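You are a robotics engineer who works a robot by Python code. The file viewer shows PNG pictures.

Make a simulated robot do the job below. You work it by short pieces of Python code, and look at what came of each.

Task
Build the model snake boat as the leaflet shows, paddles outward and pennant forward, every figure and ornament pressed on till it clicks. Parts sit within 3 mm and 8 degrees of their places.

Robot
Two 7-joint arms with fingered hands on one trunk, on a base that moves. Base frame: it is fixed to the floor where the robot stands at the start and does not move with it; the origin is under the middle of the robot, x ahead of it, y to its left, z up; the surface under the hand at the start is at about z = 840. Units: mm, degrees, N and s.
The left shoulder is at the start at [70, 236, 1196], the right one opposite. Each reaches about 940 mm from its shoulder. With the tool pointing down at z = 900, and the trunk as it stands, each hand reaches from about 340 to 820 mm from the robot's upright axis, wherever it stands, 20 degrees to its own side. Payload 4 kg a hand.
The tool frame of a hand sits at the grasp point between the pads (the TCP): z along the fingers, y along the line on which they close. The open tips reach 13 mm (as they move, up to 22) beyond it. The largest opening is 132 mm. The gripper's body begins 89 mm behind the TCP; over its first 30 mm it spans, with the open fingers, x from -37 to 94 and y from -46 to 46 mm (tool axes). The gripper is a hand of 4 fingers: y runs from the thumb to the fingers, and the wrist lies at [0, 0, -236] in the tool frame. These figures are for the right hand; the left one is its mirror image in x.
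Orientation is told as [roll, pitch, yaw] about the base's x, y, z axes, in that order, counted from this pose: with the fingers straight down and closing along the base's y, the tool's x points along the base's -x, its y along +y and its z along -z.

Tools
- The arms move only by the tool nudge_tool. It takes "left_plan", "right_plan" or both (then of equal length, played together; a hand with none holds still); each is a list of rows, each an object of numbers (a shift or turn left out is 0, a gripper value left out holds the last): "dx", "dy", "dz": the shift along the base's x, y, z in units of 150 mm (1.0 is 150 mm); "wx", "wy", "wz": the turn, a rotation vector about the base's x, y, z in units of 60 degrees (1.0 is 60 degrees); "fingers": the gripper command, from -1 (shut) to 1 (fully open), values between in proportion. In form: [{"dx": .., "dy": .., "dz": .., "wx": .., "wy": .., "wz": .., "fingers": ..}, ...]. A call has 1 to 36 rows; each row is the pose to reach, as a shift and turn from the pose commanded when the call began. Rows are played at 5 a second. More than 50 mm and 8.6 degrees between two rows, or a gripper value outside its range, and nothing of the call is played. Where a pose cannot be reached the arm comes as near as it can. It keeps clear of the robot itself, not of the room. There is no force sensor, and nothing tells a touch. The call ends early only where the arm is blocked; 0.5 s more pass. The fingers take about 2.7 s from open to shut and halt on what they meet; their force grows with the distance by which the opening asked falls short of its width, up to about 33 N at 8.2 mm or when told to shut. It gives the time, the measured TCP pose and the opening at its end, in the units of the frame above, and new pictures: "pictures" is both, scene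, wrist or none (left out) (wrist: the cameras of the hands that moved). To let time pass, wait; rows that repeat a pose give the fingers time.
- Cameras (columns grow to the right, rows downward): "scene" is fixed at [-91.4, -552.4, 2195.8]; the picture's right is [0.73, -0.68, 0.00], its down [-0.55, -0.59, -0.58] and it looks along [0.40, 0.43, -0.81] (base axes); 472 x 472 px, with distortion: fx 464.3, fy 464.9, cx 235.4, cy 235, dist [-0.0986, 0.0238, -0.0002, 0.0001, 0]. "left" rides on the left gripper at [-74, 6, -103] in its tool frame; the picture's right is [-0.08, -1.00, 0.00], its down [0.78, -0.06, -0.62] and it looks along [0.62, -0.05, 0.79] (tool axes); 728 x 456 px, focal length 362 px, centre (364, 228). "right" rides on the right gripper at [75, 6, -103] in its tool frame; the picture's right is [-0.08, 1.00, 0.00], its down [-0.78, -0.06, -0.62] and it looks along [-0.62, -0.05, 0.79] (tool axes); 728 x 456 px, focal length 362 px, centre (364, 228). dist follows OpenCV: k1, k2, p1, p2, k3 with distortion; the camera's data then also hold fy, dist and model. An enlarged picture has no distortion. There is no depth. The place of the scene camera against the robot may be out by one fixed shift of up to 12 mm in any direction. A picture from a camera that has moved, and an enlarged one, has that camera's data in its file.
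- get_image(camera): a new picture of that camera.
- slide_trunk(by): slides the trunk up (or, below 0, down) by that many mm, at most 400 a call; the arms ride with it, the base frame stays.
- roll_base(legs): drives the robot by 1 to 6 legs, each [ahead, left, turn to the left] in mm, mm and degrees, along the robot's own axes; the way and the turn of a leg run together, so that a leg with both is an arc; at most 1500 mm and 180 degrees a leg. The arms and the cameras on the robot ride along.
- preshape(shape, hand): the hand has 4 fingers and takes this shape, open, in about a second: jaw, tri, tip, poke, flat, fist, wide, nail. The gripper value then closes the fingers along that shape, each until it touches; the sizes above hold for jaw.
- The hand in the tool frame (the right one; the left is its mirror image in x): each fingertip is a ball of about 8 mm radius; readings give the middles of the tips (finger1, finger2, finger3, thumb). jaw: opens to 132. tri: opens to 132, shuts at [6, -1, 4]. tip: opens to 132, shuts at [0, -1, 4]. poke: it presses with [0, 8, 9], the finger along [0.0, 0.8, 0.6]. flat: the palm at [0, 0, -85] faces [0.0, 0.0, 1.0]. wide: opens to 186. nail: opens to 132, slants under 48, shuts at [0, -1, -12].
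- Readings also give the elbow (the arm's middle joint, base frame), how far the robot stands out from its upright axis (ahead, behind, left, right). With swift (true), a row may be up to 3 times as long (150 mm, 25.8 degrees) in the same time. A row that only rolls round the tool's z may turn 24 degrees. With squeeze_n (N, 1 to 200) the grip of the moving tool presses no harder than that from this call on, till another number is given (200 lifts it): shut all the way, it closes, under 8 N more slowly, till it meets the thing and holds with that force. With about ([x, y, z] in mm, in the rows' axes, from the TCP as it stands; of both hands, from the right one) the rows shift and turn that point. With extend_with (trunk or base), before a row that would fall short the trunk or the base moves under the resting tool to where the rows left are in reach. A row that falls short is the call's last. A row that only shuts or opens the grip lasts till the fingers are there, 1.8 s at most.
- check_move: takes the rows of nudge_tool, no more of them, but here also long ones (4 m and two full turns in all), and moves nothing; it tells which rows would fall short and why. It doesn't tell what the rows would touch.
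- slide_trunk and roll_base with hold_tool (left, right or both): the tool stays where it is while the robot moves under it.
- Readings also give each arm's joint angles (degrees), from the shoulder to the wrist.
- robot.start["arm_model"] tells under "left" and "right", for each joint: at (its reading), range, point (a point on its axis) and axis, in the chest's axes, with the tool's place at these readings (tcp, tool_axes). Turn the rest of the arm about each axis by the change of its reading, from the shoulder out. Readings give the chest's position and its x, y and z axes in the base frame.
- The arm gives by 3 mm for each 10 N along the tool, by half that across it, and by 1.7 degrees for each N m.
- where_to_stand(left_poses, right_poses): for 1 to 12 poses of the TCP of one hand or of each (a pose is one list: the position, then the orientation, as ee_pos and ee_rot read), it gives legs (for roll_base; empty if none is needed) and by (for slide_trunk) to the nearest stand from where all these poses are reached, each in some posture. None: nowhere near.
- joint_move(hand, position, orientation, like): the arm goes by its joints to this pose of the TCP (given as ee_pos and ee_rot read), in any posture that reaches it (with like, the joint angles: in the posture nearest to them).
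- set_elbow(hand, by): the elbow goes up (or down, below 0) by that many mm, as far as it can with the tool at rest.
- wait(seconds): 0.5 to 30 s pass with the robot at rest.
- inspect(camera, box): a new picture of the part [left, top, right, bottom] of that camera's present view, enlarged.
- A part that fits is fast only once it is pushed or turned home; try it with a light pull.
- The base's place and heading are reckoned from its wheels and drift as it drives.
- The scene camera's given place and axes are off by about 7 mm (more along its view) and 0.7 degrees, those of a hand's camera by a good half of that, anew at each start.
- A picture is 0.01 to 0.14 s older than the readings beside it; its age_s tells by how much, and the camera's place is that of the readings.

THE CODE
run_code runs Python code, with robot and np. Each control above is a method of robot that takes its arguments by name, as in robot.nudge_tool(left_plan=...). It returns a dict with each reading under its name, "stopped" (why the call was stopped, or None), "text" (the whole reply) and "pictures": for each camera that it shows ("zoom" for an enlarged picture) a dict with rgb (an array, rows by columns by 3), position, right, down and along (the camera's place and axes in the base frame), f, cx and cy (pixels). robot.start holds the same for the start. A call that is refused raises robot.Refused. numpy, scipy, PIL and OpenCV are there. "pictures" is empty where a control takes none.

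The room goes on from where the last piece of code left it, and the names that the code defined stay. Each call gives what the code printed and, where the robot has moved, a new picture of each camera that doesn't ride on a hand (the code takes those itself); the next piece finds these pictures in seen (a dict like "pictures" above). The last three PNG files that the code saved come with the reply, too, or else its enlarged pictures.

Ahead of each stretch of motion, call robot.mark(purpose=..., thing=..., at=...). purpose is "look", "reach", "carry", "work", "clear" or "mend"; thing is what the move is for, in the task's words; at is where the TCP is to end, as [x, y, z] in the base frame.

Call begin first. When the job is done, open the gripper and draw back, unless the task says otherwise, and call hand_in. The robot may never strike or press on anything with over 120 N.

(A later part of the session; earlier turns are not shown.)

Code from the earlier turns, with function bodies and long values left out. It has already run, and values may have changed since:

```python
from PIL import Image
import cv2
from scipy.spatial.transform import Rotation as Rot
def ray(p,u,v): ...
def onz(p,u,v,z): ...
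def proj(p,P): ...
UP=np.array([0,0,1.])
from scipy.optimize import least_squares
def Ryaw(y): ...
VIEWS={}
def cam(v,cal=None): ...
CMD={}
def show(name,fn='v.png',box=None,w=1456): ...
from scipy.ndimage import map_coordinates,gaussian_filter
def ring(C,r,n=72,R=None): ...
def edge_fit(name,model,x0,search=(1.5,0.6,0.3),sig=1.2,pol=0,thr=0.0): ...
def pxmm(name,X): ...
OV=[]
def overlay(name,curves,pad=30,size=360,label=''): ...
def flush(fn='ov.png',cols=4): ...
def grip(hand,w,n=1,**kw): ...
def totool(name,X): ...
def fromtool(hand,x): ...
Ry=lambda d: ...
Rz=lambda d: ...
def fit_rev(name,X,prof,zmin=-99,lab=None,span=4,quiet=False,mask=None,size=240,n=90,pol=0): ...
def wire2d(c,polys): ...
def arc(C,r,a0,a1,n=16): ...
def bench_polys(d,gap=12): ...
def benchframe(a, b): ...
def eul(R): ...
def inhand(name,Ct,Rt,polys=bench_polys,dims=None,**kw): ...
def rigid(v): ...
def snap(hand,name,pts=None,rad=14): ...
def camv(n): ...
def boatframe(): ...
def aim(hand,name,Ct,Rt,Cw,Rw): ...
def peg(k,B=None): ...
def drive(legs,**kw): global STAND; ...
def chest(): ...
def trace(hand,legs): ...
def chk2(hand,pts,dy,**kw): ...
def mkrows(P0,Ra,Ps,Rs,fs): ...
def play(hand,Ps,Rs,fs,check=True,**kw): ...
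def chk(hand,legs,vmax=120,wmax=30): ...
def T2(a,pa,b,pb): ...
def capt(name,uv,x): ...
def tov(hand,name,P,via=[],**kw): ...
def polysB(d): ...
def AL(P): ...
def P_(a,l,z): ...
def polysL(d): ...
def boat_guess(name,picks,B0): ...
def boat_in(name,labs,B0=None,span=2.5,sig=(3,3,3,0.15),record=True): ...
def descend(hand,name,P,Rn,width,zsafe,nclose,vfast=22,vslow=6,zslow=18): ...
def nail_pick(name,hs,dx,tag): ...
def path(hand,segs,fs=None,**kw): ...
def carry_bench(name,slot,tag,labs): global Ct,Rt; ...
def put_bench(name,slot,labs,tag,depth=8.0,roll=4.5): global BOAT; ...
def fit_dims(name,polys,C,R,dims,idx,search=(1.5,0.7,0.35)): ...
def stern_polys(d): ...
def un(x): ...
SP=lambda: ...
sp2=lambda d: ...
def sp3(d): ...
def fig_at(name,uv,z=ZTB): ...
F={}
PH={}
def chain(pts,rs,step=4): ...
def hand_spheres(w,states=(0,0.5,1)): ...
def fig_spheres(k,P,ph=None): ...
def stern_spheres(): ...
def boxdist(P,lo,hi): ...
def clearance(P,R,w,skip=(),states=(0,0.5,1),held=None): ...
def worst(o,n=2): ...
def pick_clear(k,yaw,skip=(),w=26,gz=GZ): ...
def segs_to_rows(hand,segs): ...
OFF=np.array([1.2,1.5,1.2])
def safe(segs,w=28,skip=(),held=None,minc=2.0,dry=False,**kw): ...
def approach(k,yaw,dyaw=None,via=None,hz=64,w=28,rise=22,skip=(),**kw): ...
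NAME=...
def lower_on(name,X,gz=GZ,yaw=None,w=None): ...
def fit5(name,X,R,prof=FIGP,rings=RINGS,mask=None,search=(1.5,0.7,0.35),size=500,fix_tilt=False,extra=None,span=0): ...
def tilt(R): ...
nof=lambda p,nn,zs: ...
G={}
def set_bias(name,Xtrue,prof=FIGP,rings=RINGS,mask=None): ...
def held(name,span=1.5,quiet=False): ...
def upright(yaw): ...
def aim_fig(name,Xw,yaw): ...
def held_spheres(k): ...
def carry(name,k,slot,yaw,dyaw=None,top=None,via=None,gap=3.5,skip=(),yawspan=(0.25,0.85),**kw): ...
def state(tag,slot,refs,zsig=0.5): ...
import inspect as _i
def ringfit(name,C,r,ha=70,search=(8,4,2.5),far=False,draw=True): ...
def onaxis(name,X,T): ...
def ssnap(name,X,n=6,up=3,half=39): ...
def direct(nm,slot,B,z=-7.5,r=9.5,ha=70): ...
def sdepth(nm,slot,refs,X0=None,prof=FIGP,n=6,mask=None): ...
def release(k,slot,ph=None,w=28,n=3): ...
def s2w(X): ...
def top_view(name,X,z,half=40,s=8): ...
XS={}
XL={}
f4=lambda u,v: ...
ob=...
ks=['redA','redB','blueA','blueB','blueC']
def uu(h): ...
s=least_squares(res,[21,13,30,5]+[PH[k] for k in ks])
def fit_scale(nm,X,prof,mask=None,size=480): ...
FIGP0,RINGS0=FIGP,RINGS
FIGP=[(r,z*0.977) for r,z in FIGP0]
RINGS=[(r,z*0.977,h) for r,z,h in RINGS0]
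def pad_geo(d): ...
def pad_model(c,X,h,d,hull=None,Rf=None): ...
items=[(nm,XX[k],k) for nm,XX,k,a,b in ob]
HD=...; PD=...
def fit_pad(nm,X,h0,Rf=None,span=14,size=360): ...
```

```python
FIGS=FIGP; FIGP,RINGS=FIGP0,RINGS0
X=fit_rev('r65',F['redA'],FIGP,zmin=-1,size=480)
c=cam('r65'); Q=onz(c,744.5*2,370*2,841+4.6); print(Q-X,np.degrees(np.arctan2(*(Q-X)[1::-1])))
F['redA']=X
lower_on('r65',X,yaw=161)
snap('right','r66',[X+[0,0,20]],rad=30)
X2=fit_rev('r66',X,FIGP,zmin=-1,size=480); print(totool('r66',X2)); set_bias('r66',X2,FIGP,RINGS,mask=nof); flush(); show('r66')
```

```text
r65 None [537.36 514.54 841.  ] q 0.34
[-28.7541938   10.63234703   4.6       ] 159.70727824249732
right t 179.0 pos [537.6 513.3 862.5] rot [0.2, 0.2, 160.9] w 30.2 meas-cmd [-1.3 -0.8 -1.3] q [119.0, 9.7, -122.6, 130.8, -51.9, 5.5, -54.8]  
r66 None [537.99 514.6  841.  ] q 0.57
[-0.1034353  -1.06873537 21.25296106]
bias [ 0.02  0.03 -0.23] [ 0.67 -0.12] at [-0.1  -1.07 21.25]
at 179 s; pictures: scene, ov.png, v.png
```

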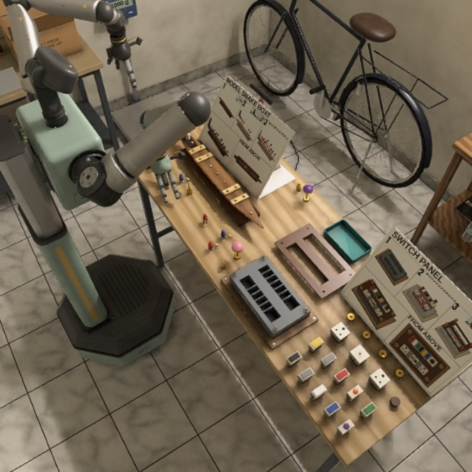

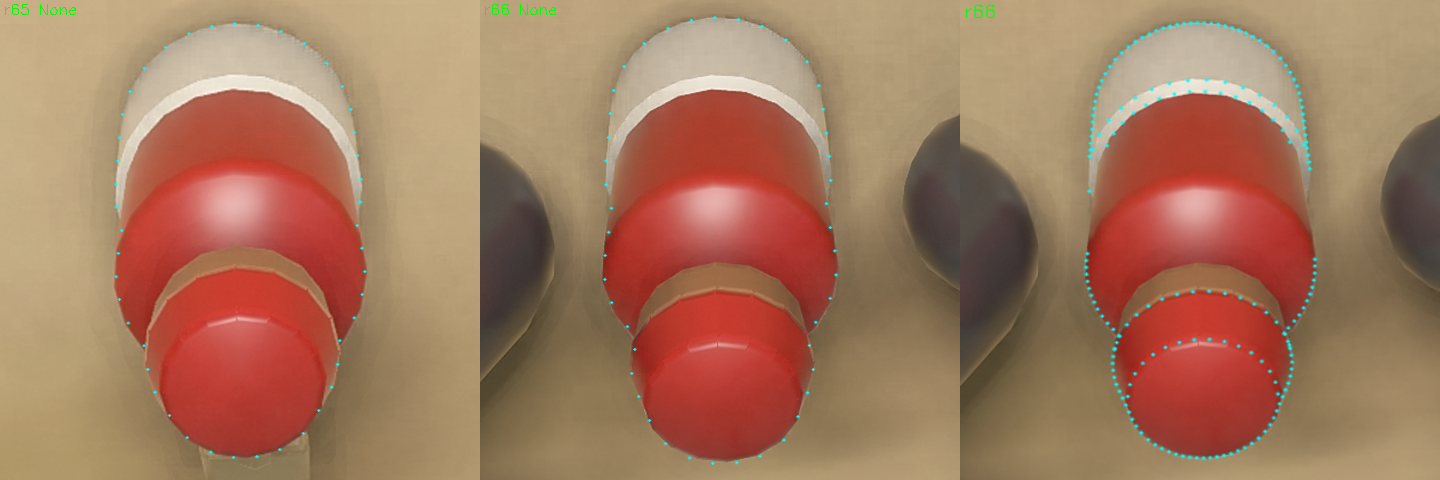

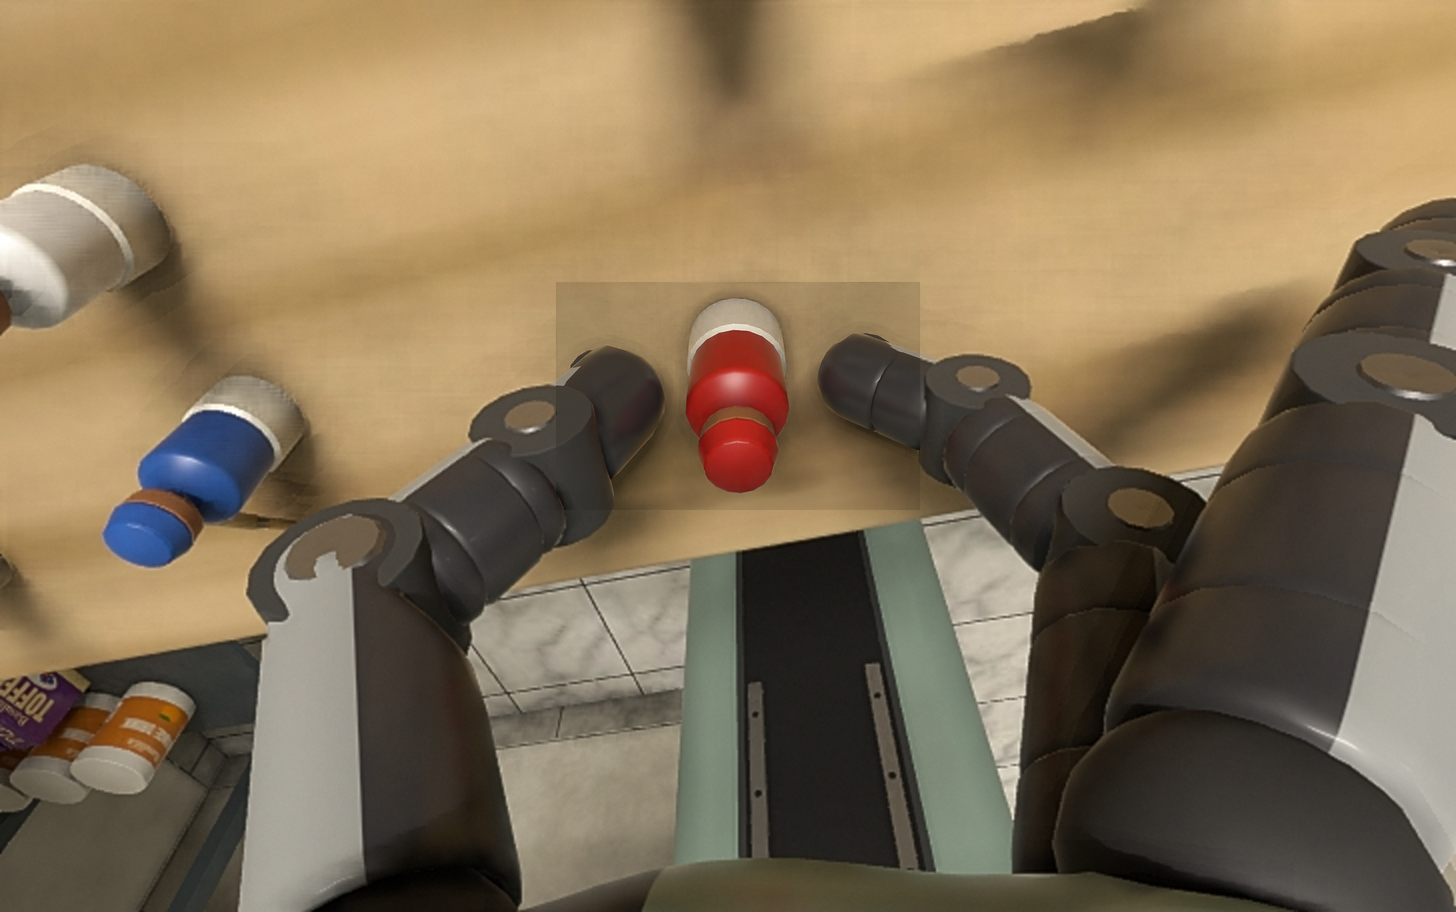

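```python
F['redA']=X2; PH['redA']=160.3
grip('right',0,n=4,squeeze_n=18)
snap('right','r67',[X2+[0,0,20]],rad=30); held('r67')
def sfig(nm,Xw,h0=None,mask=None,n=6,prof=None):
    prof=FIGS if prof is None else prof
    ssnap(nm,Xw,n=n); X=fit_rev(nm,s2w(Xw),prof,zmin=-1,span=3,mask=mask,size=360,quiet=True,n=160); print(nm,'scene - expected',(X-s2w(Xw)).round(2))
    return X,(None if h0 is None else fit_pad(nm,X,h0))
try: sfig('sc8',X2,160)
except Exception as e: print(e)
flush()
G['ph']=0
print(held_spheres('redA')[-1])
```

```text
right t 180.9 pos [537.7 513.3 861.9] rot [0.2, 0.2, 160.9] w 11.7 meas-cmd [-1.2 -0.8 -1.9] q [119.0, 9.8, -122.6, 130.9, -51.9, 5.4, -54.8]  
   tips [[22.5, 87.8, -1.7], [-0.5, 13.2, 4.7], [-22.2, 86.2, -0.7], [-0.2, -15.0, 2.5]]
r67 held at [-0.08 -0.86 20.21] axis tilt (tool x,y) [-0.09  2.75] q 0.43 world [537.65 514.11 841.68]
sc8 scene - expected [ 3.49 -3.03  0.  ]
sc8 paddle heading 169.6 q 0.49
[28.91509989 -0.8648088  14.2111849   4.5       ]
at 181 s; pictures: scene, ov.png
```

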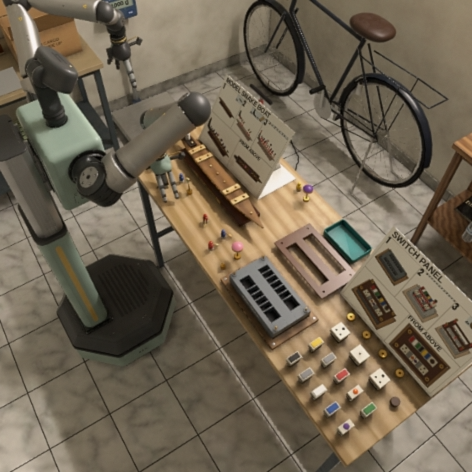

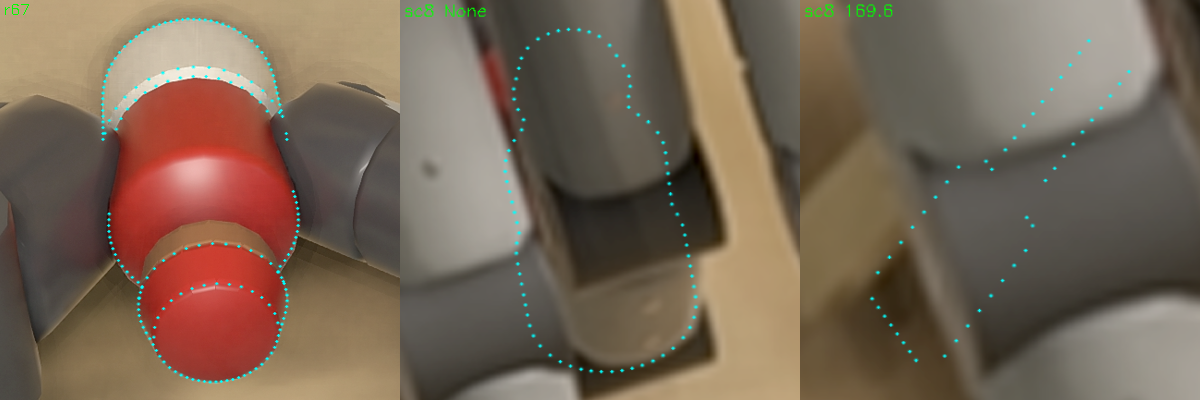

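```python
G['ph']=180
OV.clear()
for nm in ['sc6','sc8']: overlay(nm,[pad_model(cam(nm),XS['redA'],160.9,PD)[0]],size=480,pad=15)
def head_view(nm,X,R=None,z=41.6,half=8,s=30):
    c=cam(nm); R=np.eye(3) if R is None else R; g=np.arange(-half,half,1/s); Y_,X_=np.meshgrid(-g,-g)
    P=X+np.stack([X_,Y_,np.full_like(X_,z)],-1)@R.T; uv=proj(c,P.reshape(-1,3)).reshape(X_.shape+(2,)).astype(np.float32)
    return cv2.remap(c['rgb'],uv[...,0],uv[...,1],cv2.INTER_CUBIC)
v=VIEWS['r67']
OV+= [head_view('r66',X2),head_view('r67',v['P']+v['R']@G['fX'],v['R']@G['fR'])]
flush()
```

```text
at 181 s; pictures: ov.png
```

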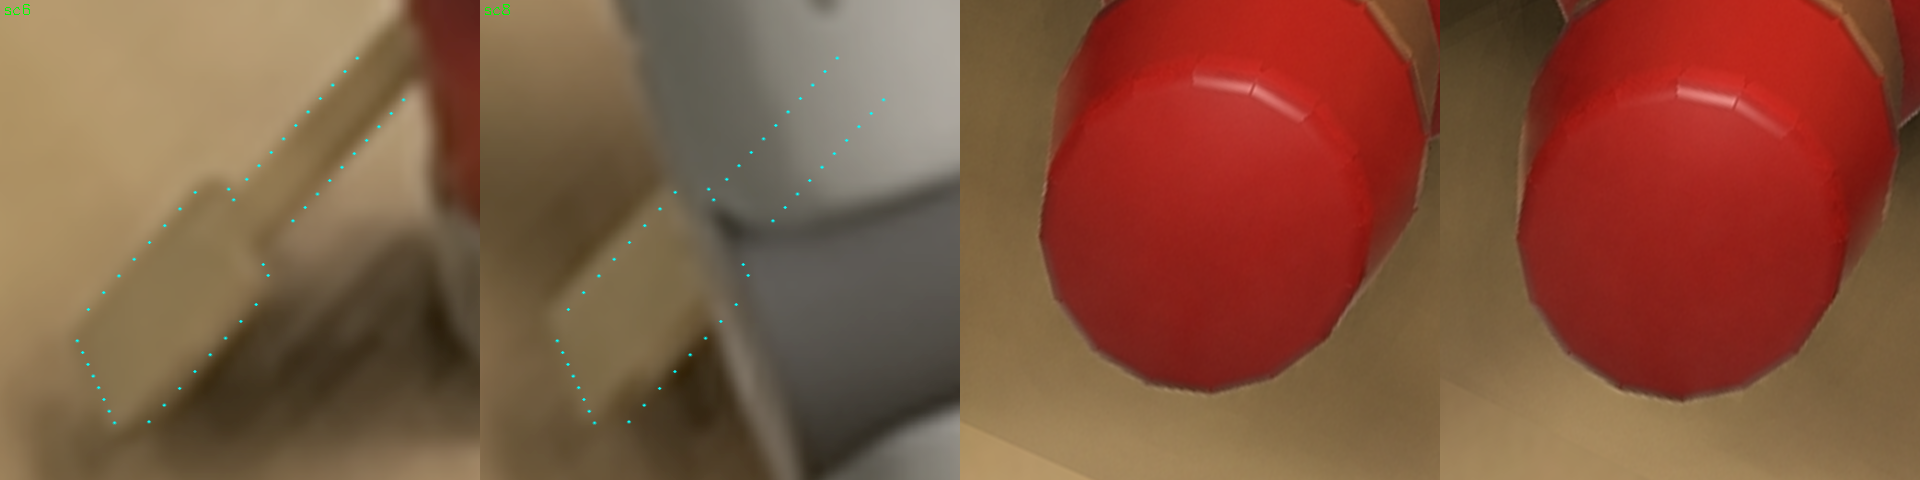

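```python
carry('r67','redA','b1n',172.3,top=975)
refs=['b1f','b2f','b2n','s2']
snap('right','r68',[fromtool('right',G['X']-[0,0,20])]+[peg(k) for k in refs],rad=20); held('r68'); show('r68')
c=cam('r68'); print({k:(proj(c,peg(k))/2).round() for k in refs+['pin']})
```

```text
rows 14 clear [('bench', 5.3), ('hull', 14.0), ('pegs', 22.3)]
right t 184.2 pos [709.  534.6 937.6] rot [2.4, 0.0, 172.2] w 11.7 meas-cmd [-1.7 -1.8 -3.1] q [124.3, 1.1, -125.8, 95.7, -54.7, 30.9, -88.1]  
r68 held at [ 0.13 -0.9  19.84] axis tilt (tool x,y) [0.17 2.86] q 0.57 world [708.47 535.17 918.01]
{'b1f': array([729., 149.]), 'b2f': array([1045.,  131.]), 'b2n': array([1005.,  318.]), 's2': array([521., 261.]), 'pin': array([1257.,  201.])}
at 184 s; pictures: scene, v.png
```

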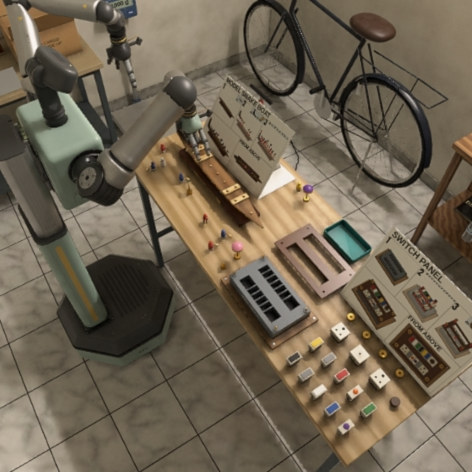

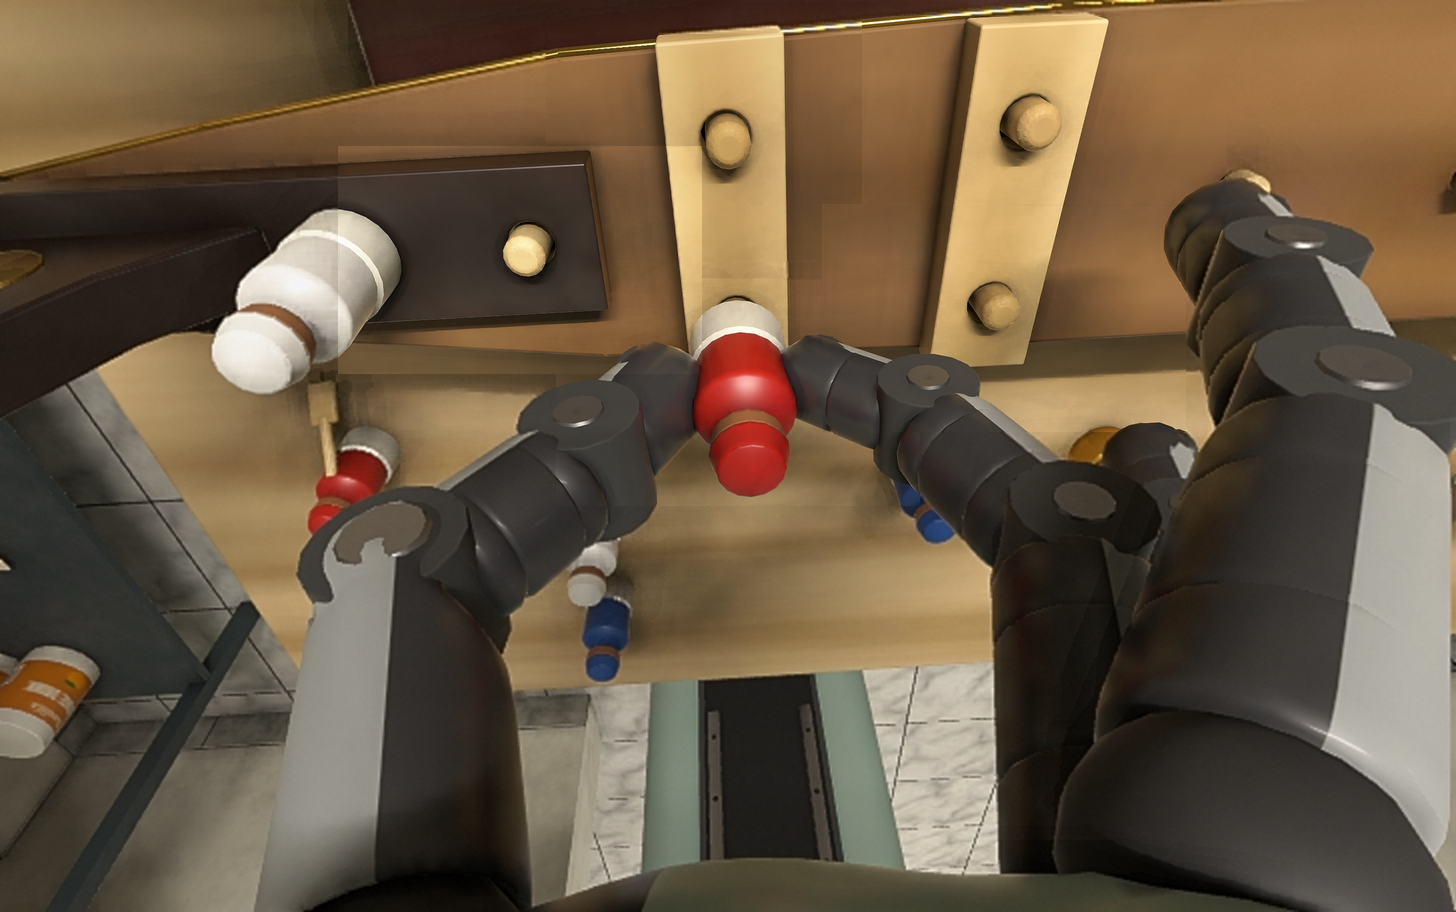

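```python
OV.clear(); B=boat_in('r68',refs,span=3.5); flush()
v=VIEWS['r68']; print('fig - peg',v['P']+v['R']@G['X']-peg('b1n',B))
Pn,Rn=aim_fig('r68',peg('b1n',B),172.3); print(Pn-CMD['right'][0],np.degrees(Rot.from_matrix(Rn@CMD['right'][1].T).as_rotvec()))
```

```text
r68 boat [700.57 379.03 915.03  -9.79] d [-0.1   0.03 -0.71  0.02] {'b1f': 0.3, 'b2f': 1.1, 'b2n': 2.0, 's2': 0.3}
fig - peg [-0.70873072  0.33564121  2.98351834]
[ 0.6411615  -0.17085091 -2.98425578] [-0.47559176 -0.19485095  0.03500835]
at 184 s; pictures: ov.png
```

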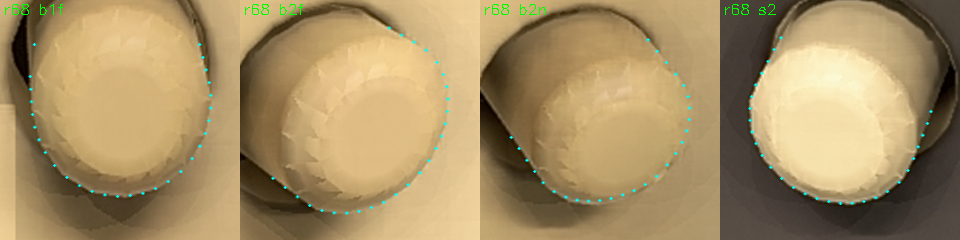

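```python
def press(nm,k,slot,refs,yaw,B,depth=-15.5,sq=24,tag=None,T=None):
    Pn,Rn=aim_fig(nm,peg(slot,B) if T is None else T,yaw); G.update(P0=Pn,R0=Rn,B=B,X0z=G['X'][2])
    robot.mark(purpose='work',thing=NAME[k],at=[float(q) for q in Pn-OFF+[0,0,-7.5]])
    zs=[1.5,-0.5,-2.5,-4.5,-7,-10,-13]; zs=[z for z in zs if z>depth+1]+[depth]
    play('right',[Pn+[0,0,z] for z in zs],[Rn]*len(zs),[None]*len(zs),squeeze_n=sq)
def look(tag,slot,refs,r=9.5):
    B=state(tag,slot,refs); v=VIEWS[tag]; G['d']=(v['P']+v['R']@G['X']-peg(slot,B))[2]; direct(tag,slot,B,-6.7,r); return B
def pull(k,extra=1.5):
    zn=G['d']-(G['X0z']-G['X'][2]); zc=(CMD['right'][0]-G['P0'])[2]; zs=[(zc+zn)/2,zn,zn+extra]; print('neutral',round(zn,2))
    play('right',[G['P0']+[0,0,z] for z in zs],[G['R0']]*3,[None]*3)
press('r68','redA','b1n',refs,172.3,B)
OV.clear(); B=look('r69','b1n',refs); flush(cols=3)
```

```text
right t 186.2 pos [709.  534.2 927.4] rot [2.9, 0.4, 172.3] w 12.3 meas-cmd [-2.3 -2.   5.2] q [123.0, 0.1, -126.5, 95.0, -54.6, 29.7, -88.0]  
r69 held at [-0.09 -0.58 18.58] axis tilt (tool x,y) [0.65 3.02] q 0.66 world [708.89 534.6  908.47]
r69 boat [700.57 378.76 915.75  -9.76] d [-0.01 -0.27  0.72  0.03] {'b1f': 0.4, 'b2f': 0.7, 'b2n': 0.7, 's2': 0.6}
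   figure - peg [-0.22  0.03 -7.28] depth on axis -6.88 cmd depth -15.5
   bottom edge: depth -6.88 r 9.44 lat 0.00 q 0.21
at 186 s; pictures: scene, ov.png
```

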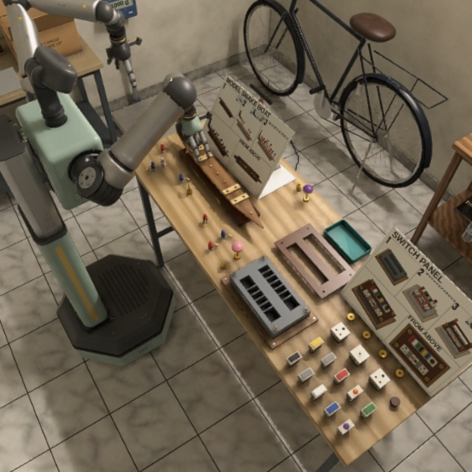

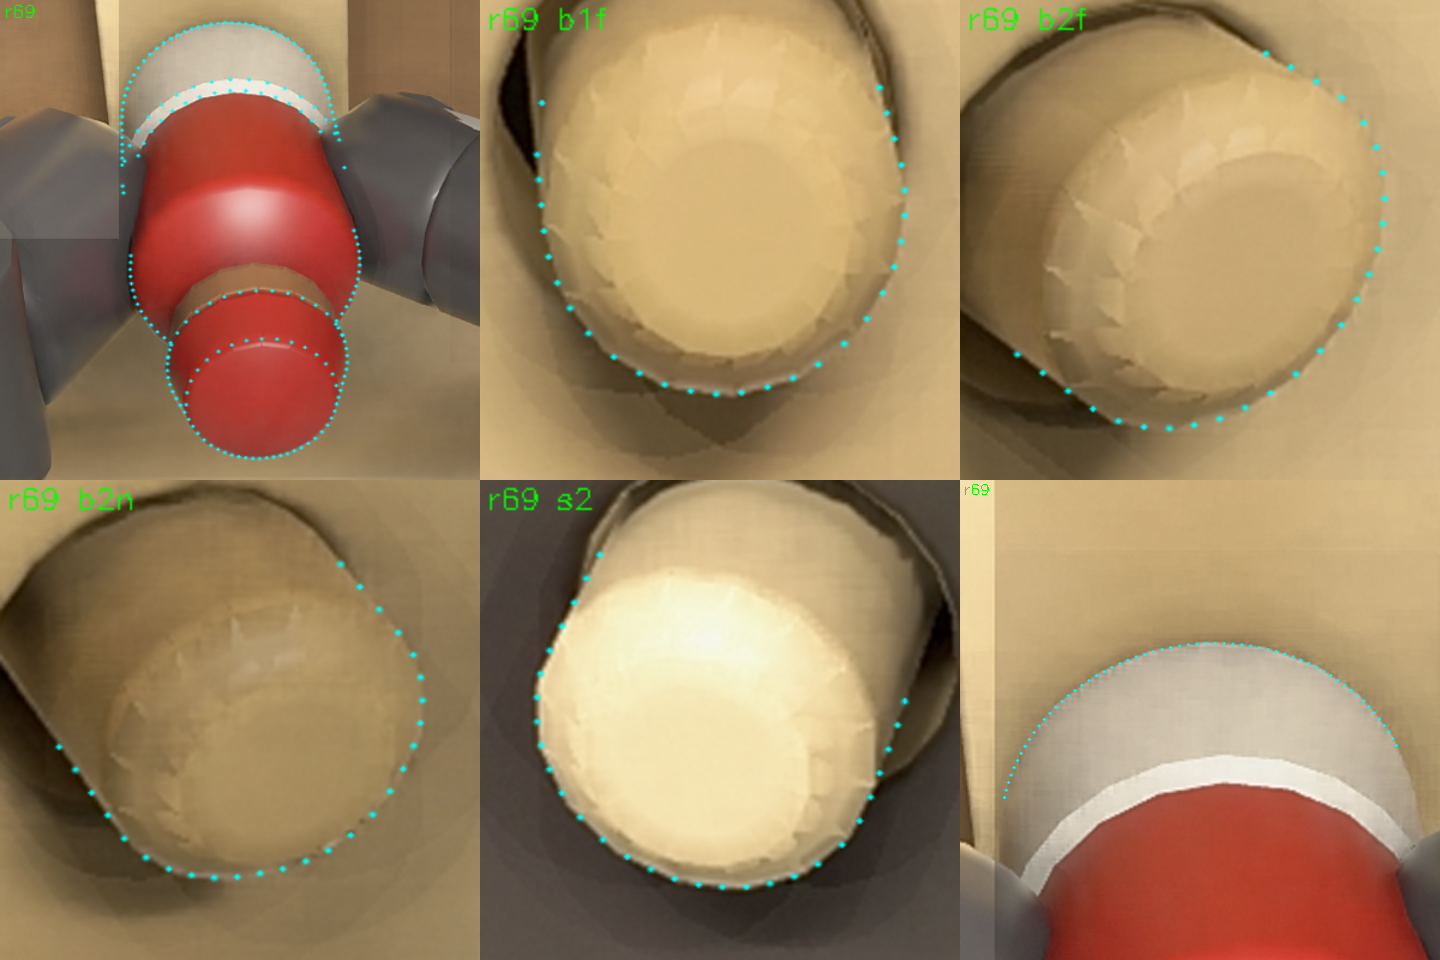

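```python
pull('redA')
OV.clear(); B=look('r70','b1n',refs); OV.clear()
try: sfig('sc9',peg('b1n')-[0,0,7.3],170)
except Exception as e: print(e)
flush()
```

```text
neutral -8.54
right t 187.0 pos [709.9 535.  929.5] rot [3.2, 0.0, 172.4] w 12.1 meas-cmd [-1.4 -1.2 -1.1] q [123.2, 0.2, -126.3, 95.2, -54.8, 30.0, -88.1]  
r70 held at [-0.02 -0.87 19.56] axis tilt (tool x,y) [0.33 3.13] q 0.53 world [709.34 534.65 909.29]
r70 boat [701.14 378.82 916.64  -9.75] d [ 0.57 -0.21  1.61  0.04] {'b1f': 0.7, 'b2f': 0.6, 'b2n': 0.3, 's2': 0.6}
   figure - peg [-0.29  0.02 -7.35] depth on axis -6.83 cmd depth -7.04
   bottom edge: depth -6.84 r 9.44 lat 0.01 q 0.06
sc9 scene - expected [0.1  0.76 0.  ]
sc9 paddle heading 169.4 q 0.36
at 187 s; pictures: scene, ov.png
```

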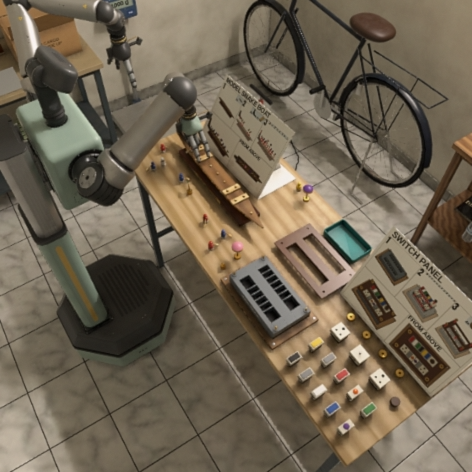

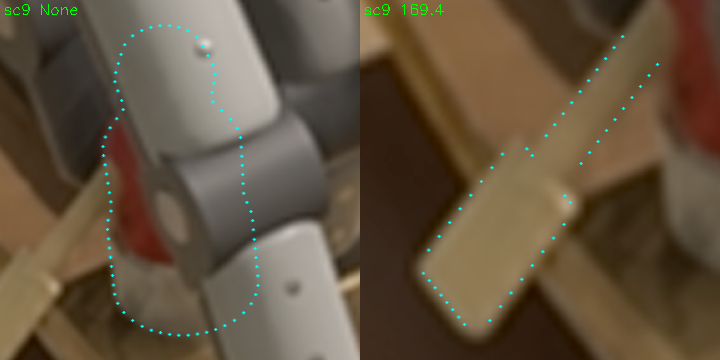

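```python
release('redA','b1n',170)
OV.clear(); Xp=F['pennant']
for nm,v in VIEWS.items():
    if v['hand']!='right': continue
    c=cam(nm); d=(Xp-c['position'])@c['along']; u=proj(c,[Xp,Xp+[0,0,55]])
    if d>50 and (u>60).all() and (u[:,0]<2850).all() and (u[:,1]<1760).all():
        overlay(nm,[u],pad=int(32*pxmm(nm,Xp)),size=320)
print(len(OV)); flush(cols=6)
```

```text
right t 188.7 pos [710.3 534.5 929.1] rot [3.2, 0.0, 172.3] w 29.6 meas-cmd [-1.  -1.7 -1.5] q [123.3, 0.2, -126.3, 95.2, -54.9, 30.1, -88.0]  
   tips [[23.6, 97.2, -6.3], [-0.1, 21.4, 5.0], [-23.0, 101.9, -12.7], [0.2, -23.8, 2.9]]
10
at 189 s; pictures: scene, ov.png
```

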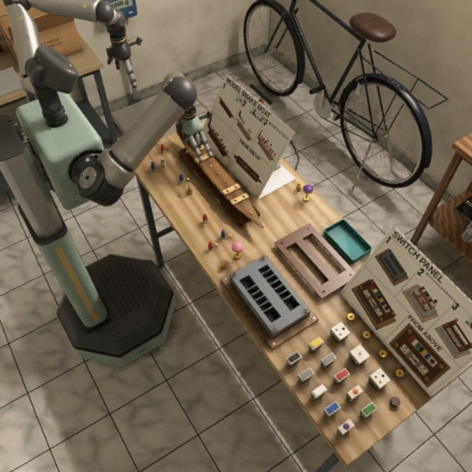

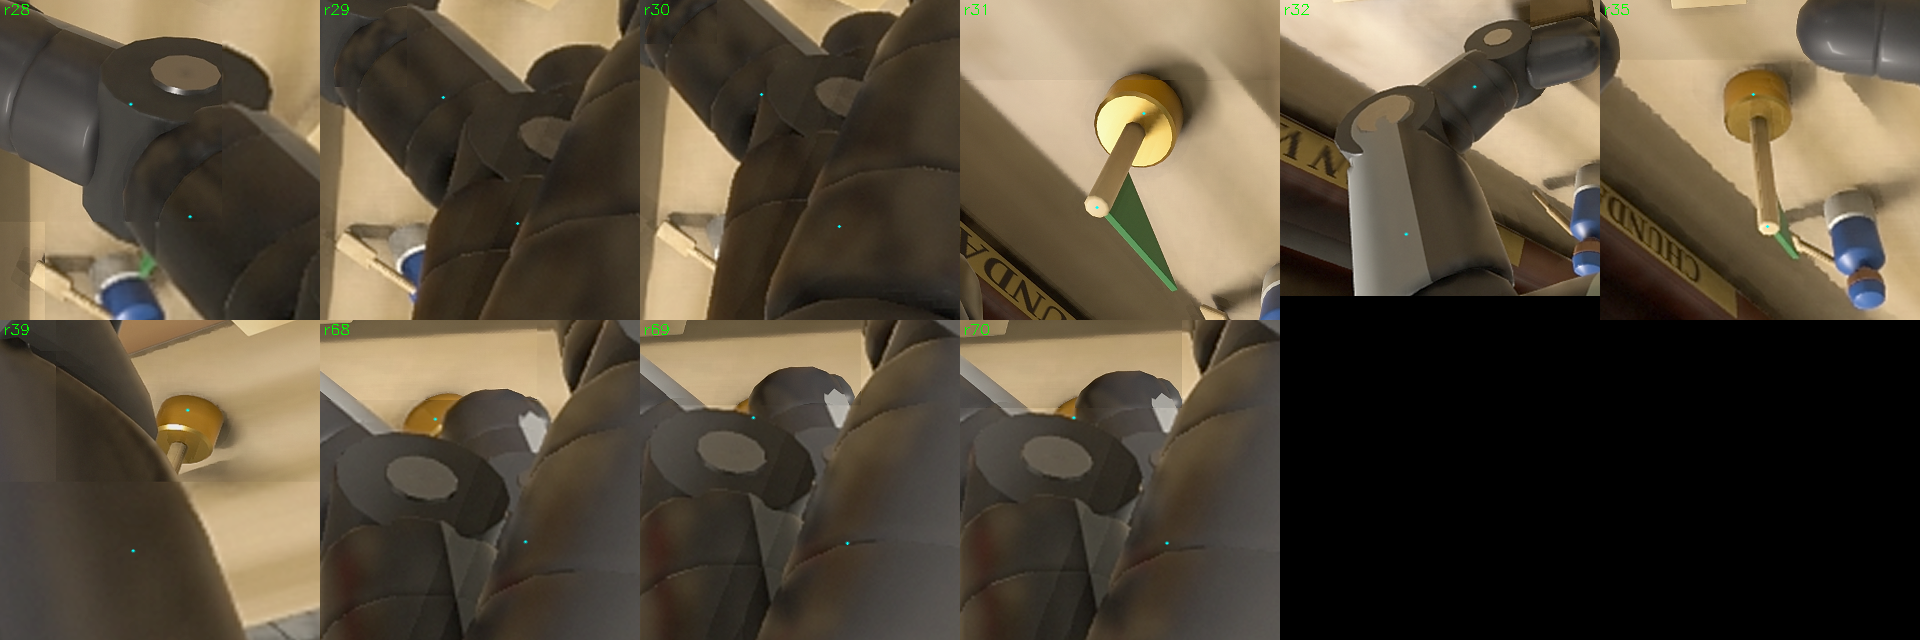

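```python
def ovpix(nm,curve,pad,size,uv):
    c=(curve.min(0)+curve.max(0))/2; h=(curve.max(0)-curve.min(0)).max()/2+pad; s=size/(2*h); return (np.array(uv)-size/2)/s+c
rays=[]
for nm,tip,top in [('r31',(1174-960,289),(1096-960,207)),('r35',(1798-1600,258),(1767-1600,227))]:
    c=cam(nm); u=proj(c,[Xp,Xp+[0,0,55]]); a=ovpix(nm,u,int(32*pxmm(nm,Xp)),320,tip); b=ovpix(nm,u,int(32*pxmm(nm,Xp)),320,top)
    rays.append((c,a,onz(c,*b,896)))
c=cam('sc6'); rays.append((c,np.array([1073,757.]),onz(c,1103,828,896-13.8)))
f=lambda d:np.concatenate([(proj(c,T+d)-a)*np.linalg.norm(T-c['position'])/c['f'] for c,a,T in rays])
s=least_squares(f,[15,25,-8]); print(s.x,s.fun,np.degrees(np.arctan2(s.x[1],s.x[0])),np.hypot(*s.x[:2]))
c=cam('r31'); u=proj(c,[Xp,Xp+[0,0,55]]); a=ovpix('r31',u,int(32*pxmm('r31',Xp)),320,(1131-960,168))
n=np.cross(s.x,UP); d=ray(c,*a); Q=c['position']+d*((Xp-c['position'])@n)/(d@n); print(Q-Xp)
```

```text
[ 14.08181956  29.84525489 -11.8690358 ] [-0.07500636 -0.03782941 -0.75375246 -0.1438434  -0.746456   -0.20194353] 64.7407609669168 33.00055880470437
[ 1.7531191   3.71559132 26.95348896]
at 189 s; pictures: none, as the robot has not moved
```

```python
PH['pennant']=64.7
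_fs=fig_spheres
def fig_spheres(k,P,ph=None):
    if k=='pennant':
        P=np.array(P,float); u=uu(ph); z=lambda h:P+[0,0,h]
        return np.vstack([np.c_[ring(z(5.5),5.5,10),np.full(10,6.3)],chain([z(10),z(53)],[3,3]),chain([z(52),z(43)+u*33],[2,1.5]),chain([z(28),z(43)+u*33],[2,1.5]),chain([z(41),z(43)+u*30],[2,1.5])])
    return _fs(k,P,ph)
def self_clear(k,ph,gz,w,zmin=20):
    S=fig_spheres(k,[0,0,0],ph); S=S[S[:,2]>zmin]; Q=np.array([0,-1,gz])+S[:,:3]*[1,-1,-1]; Hs=hand_spheres(w)
    return (np.linalg.norm(Q[:,None]-Hs[None,:,:3],axis=2)-S[:,3:]-Hs[None,:,3]).min()
Tp=peg('pen')
for y in range(-120,271,15):
    rel=64.7-(y+180); py=y-164.5; py2=py+360
    a=worst(clearance(F['pennant']+[0,0,15],Ryaw(y),32,('pennant',)),1); b=worst(clearance(Tp+[0,0,-7.3+15],Ryaw(py),22,('pennant','pen')),2)
    print(y,'rel',round((rel+180)%360-180),'self %.1f'%self_clear('pennant',rel,15,20),a,'place',py,b)
```

```text
-120 rel 5 self 8.7 [('hull', -10.7)] place -284.5 [('hull', 1.7), ('blueD', 36.9)]
-105 rel -10 self 8.7 [('hull', -10.5)] place -269.5 [('hull', 1.7), ('blueD', 33.7)]
-90 rel -25 self 8.7 [('hull', -10.7)] place -254.5 [('hull', 1.7), ('pink', 29.4)]
-75 rel -40 self 8.7 [('hull', -10.7)] place -239.5 [('hull', 1.7), ('pink', 33.8)]
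-60 rel -55 self 8.7 [('hull', -10.0)] place -224.5 [('hull', 1.7), ('pink', 30.0)]
-45 rel -70 self 1.0 [('plinth', -7.2)] place -209.5 [('hull', 1.7), ('bench', 30.8)]
-30 rel -85 self -6.0 [('blueA', -13.3)] place -194.5 [('hull', 1.7), ('bench', 29.4)]
-15 rel -100 self -3.9 [('blueA', -1.8)] place -179.5 [('hull', 1.7), ('bench', 29.7)]
0 rel -115 self 4.1 [('blueA', -9.3)] place -164.5 [('hull', 1.7), ('bench', 31.7)]
15 rel -130 self 8.7 [('blueA', -5.8)] place -149.5 [('hull', 1.7), ('bench', 35.2)]
30 rel -145 self 8.7 [('blueA', 11.8)] place -134.5 [('hull', 1.7), ('bench', 40.1)]
45 rel -160 self 8.7 [('hull', 23.2)] place -119.5 [('hull', 1.7), ('plinth', 42.7)]
60 rel -175 self 8.7 [('hull', 16.9)] place -104.5 [('hull', 1.7), ('plinth', 42.7)]
75 rel 170 self 8.7 [('hull', 13.9)] place -89.5 [('hull', 1.7), ('bench', 36.6)]
90 rel 155 self 8.7 [('hull', 14.5)] place -74.5 [('hull', 1.7), ('bench', 18.3)]
105 rel 140 self 7.2 [('hull', 18.5)] place -59.5 [('bench', 0.6), ('hull', 1.7)]
120 rel 125 self 2.6 [('hull', 25.7)] place -44.5 [('pegs', -6.5), ('bench', -6.0)]
135 rel 110 self -2.9 [('blueA', 22.3)] place -29.5 [('bench', -6.0), ('hull', 1.7)]
150 rel 95 self -10.4 [('blueA', 12.7)] place -14.5 [('pegs', -9.8), ('bench', -6.0)]
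165 rel 80 self -7.7 [('blueA', 7.7)] place 0.5 [('bench', -6.0), ('pegs', -3.3)]
180 rel 65 self -0.6 [('blueA', 10.0)] place 15.5 [('bench', -6.0), ('pegs', -5.7)]
195 rel 50 self 4.5 [('plinth', -2.4)] place 30.5 [('bench', -6.0), ('pegs', 0.5)]
210 rel 35 self 8.4 [('plinth', -9.3)] place 45.5 [('hull', 1.7), ('bench', 6.8)]
225 rel 20 self 8.7 [('hull', -10.2)] place 60.5 [('hull', 1.7), ('bench', 25.1)]
240 rel 5 self 8.7 [('hull', -10.7)] place 75.5 [('hull', 1.7), ('blueD', 36.9)]
255 rel -10 self 8.7 [('hull', -10.5)] place 90.5 [('hull', 1.7), ('blueD', 33.7)]
270 rel -25 self 8.7 [('hull', -10.7)] place 105.5 [('hull', 1.7), ('pink', 29.4)]
at 189 s; pictures: none, as the robot has not moved
```

```python
P=CMD['right'][0]
for y in (50,65,75,85,92):
    print(y,chk('right',[([P+[0,0,50],F['pennant']+[0,0,90]],y-172.3),([F['pennant']+[0,0,15]],0),([F['pennant']+[0,0,100],Tp+[0,0,50]],-164.5),([Tp+[0,0,0]],0)]))
print(robot.start['arm_model']['right'])
```

```text
50 13 every row is in reach
65 12 every row is in reach
75 12 every row is in reach
85 11 every row is in reach
92 11 every row is in reach
{'at': [139.36, 19.89, -98.4, 108.62, -83.65, 46.58, 87.9], 'range': [[-66.0, 170.0], [-23.0, 147.0], [-147.0, 147.0], [2.0, 144.0], [-84.0, 84.0], [-115.0, 115.0], [-172.0, 172.0]], 'point': [[66.8, -163.4, 0.3], [66.8, -236.6, 0.2], [130.5, -272.2, 74.7], [289.3, -325.9, 253.6], [343.6, -49.2, 255.6], [400.8, -51.3, 201.9], [401.1, -51.3, 146.9]], 'axis': [[0.0, -1.0, -0.001], [0.7605, 0.0006, -0.6493], [0.6106, -0.3409, 0.7149], [-0.7201, 0.1368, 0.6803], [0.6839, -0.0261, 0.7292], [0.0371, 0.9993, 0.0009], [0.0042, 0.0008, -1.0]], 'slides': [False, False, False, False, False, False, False], 'tcp': [401.8, -51.1, -34.5], 'tool_axes': [[-1.0, 0.0005, -0.0042],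 [0.0005, 1.0, 0.0008], [0.0042, 0.0008, -1.0]]}
at 189 s; pictures: scene
```

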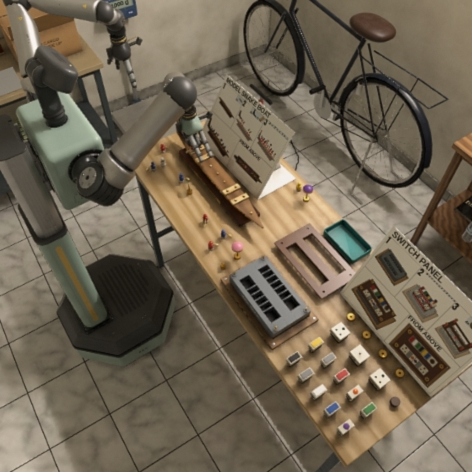

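```python
P=CMD['right'][0]
approach('pennant',80,dyaw=-92.3,rise=46,via=[np.array([660,490,985.]),np.r_[F['pennant'][:2]+[8,8],950]],hz=68,w=33,yawspan=(0.3,0.9),wspan=(0.3,0.7))
snap('right','r71',[F['pennant']+[0,0,28]],rad=45)
PENP=[(11,0),(11,11),(2.9,11.05),(2.9,55),(0.1,55.05)]
OV.clear(); X=fit_rev('r71',F['pennant'],PENP,zmin=-1,size=600,n=140); fit_scale('r71',X,PENP,size=600); flush(); show('r71')
```

```text
Traceback (most recent call last):
  File "code96", line 27, in approach
    return safe([s],w=w,skip=skip,**kw)
  File "code96", line 11, in safe
    PP,RR,FF=segs_to_rows('right',segs); best={}
             ~~~~~~~~~~~~^^^^^^^^^^^^^^
  File "code96", line 7, in segs_to_rows
    rows,Ps,Rs=plan(hand,pts,**s); PP+=list(Ps);RR+=Rs;FF+=[x.get('fingers') for x in rows]; CMD[hand]=(Ps[-1],Rs[-1])
               ~~~~^^^^^^^^^^^^^^
  File "code16", line 46, in plan
    rows=[row(P0,Ra,P,R,None if (width is None or (wspan is not None and x<wspan)) else fw(width)) for P,R,x in zip(Ps,Rs,u)]
                                                                         ^^^^^^^
ValueError: The truth value of an array with more than one element is ambiguous. Use a.any() or a.all()
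at 189 s; pictures: none, as the robot has not moved
```

```python
approach('pennant',80,dyaw=-92.3,rise=46,via=[np.array([660,490,985.]),np.r_[F['pennant'][:2]+[8,8],950]],hz=68,w=33,yawspan=(0.3,0.9),wspan=0.4)
snap('right','r71',[F['pennant']+[0,0,28]],rad=45)
PENP=[(11,0),(11,11),(2.9,11.05),(2.9,55),(0.1,55.05)]
OV.clear(); X=fit_rev('r71',F['pennant'],PENP,zmin=-1,size=600,n=140); fit_scale('r71',X,PENP,size=600); flush(); show('r71')
```

```text
rows 21 clear [('redA', 6.4), ('pegs', 13.1), ('bench', 13.6)]
right t 193.2 pos [591.4 419.9 908.4] rot [0.0, 0.1, 79.7] w 33.9 meas-cmd [-1.5 -1.7 -1.8] q [120.6, 29.2, -120.9, 127.4, -62.5, 12.2, 5.7]  
r71 None [590.97 418.96 841.  ] q 0.41
r71 [0.077 0.243 0.994 1.018] 0.47
at 193 s; pictures: scene, ov.png, v.png
```

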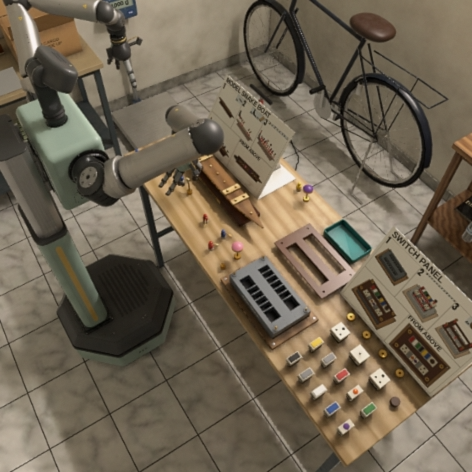

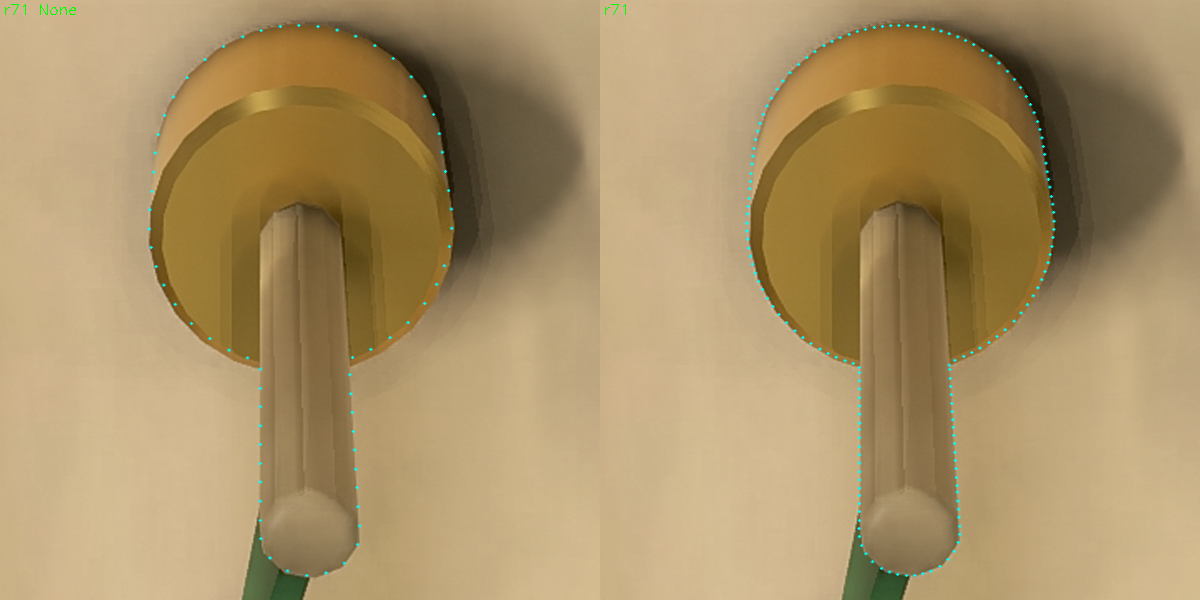

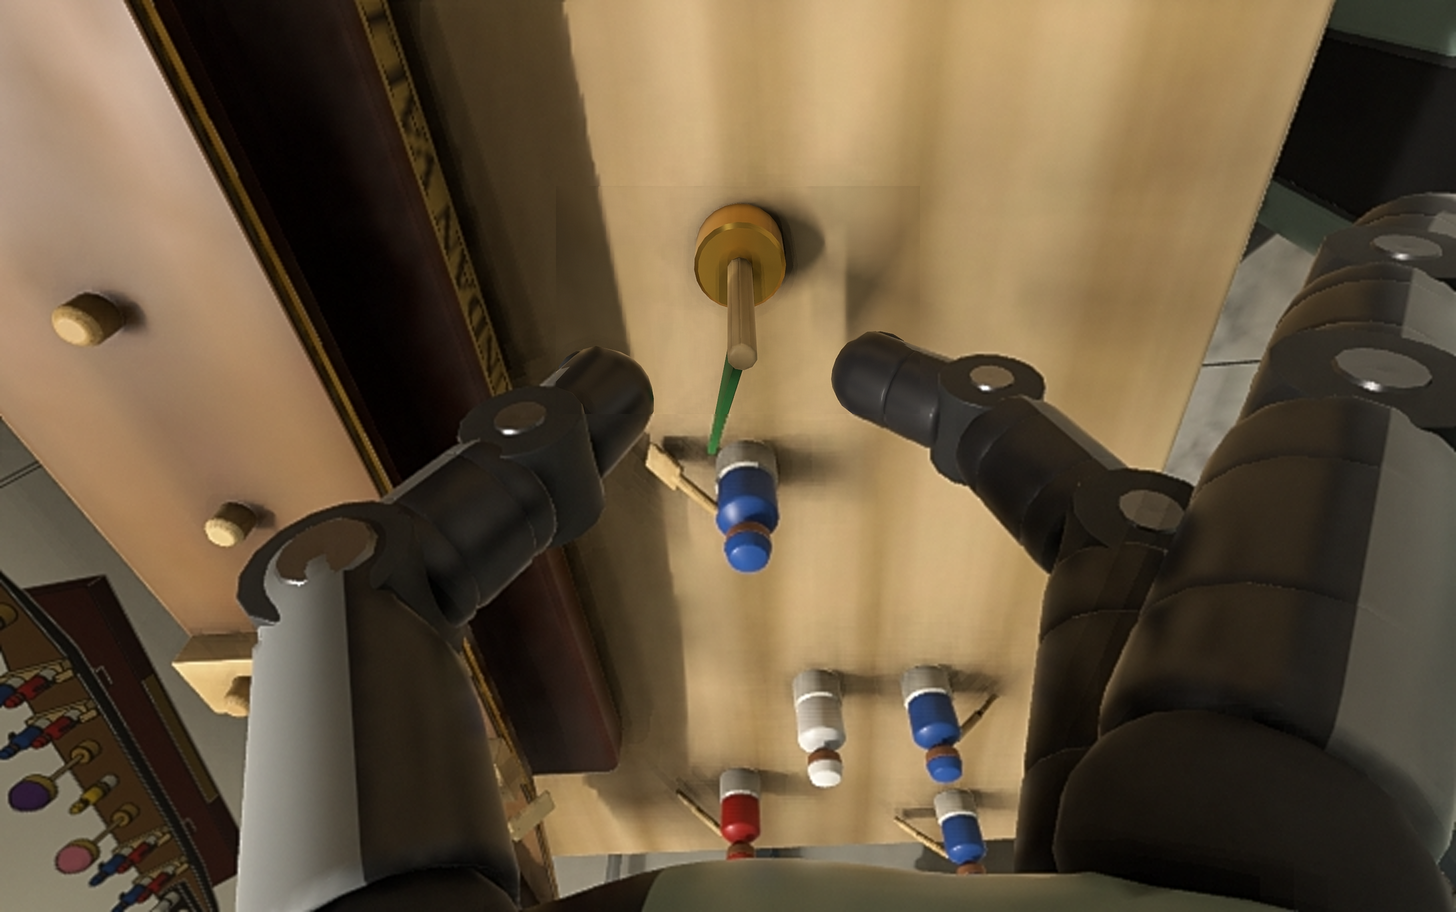

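```python
OV.clear()
Xb,rb,q=ringfit('r71',X,11,ha=75); print(Xb,rb,q)
for z,r,far,ha in [(11,11,False,85),(11,11,True,60),(12.2,10,False,85),(55,2.9,True,80)]:
    Y,rr,q=ringfit('r71',Xb+[0,0,z],r,ha,far=far,search=(5,3,2)); a=onaxis('r71',Y,Xb); print(z,'z %.2f r %.2f lat %.2f q %.2f'%(a[0],rr*a[1],a[2],q))
flush(cols=5)
c=cam('r71'); Q=onz(c,712.5*2,453*2,841+43); print(Q-Xb,np.degrees(np.arctan2(*(Q-Xb)[1::-1])))
```

```text
[590.93084336 418.90096866 841.        ] 11.003267691666265 0.05521544295927806
11 z 12.61 r 10.98 lat 0.04 q 0.05
11 z 12.36 r 11.03 lat 0.02 q 0.07
12.2 z 13.63 r 9.99 lat 0.02 q 0.06
55 z 55.29 r 2.88 lat -0.06 q 0.11
[14.68462585 30.17809366 43.        ] 64.05249857842945
at 193 s; pictures: none, as the robot has not moved
```

```python
PENP=[(11,0),(11,12.5),(10,13.6),(2.9,13.65),(2.9,55.3),(0.1,55.35)]; PENR=[(11,12.5,70),(10,13.6,70)]
X=fit_rev('r71',X,PENP,zmin=-1); F['pennant']=X; PH['pennant']=64.1
lower_on('r71',X,gz=16.5,yaw=80)
snap('right','r72',[X+[0,0,28]],rad=45)
OV.clear(); X2=fit_rev('r72',X,PENP,zmin=-1,size=480); print(totool('r72',X2))
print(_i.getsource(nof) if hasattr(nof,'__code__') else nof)
mpen=lambda p,n,z:(z<7)|(z>20)|(n[:,1]>0.5)
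set_bias('r72',X2,PENP,PENR,mask=mpen); flush(); show('r72')
```

```text
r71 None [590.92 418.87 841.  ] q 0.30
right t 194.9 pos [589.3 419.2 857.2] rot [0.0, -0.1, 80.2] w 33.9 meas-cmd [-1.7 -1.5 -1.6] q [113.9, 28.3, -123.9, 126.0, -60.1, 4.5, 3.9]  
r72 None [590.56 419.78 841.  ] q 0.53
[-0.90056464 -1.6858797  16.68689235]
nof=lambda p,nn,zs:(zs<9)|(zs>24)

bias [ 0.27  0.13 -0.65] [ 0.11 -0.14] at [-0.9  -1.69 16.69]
at 195 s; pictures: scene, ov.png, v.png
```

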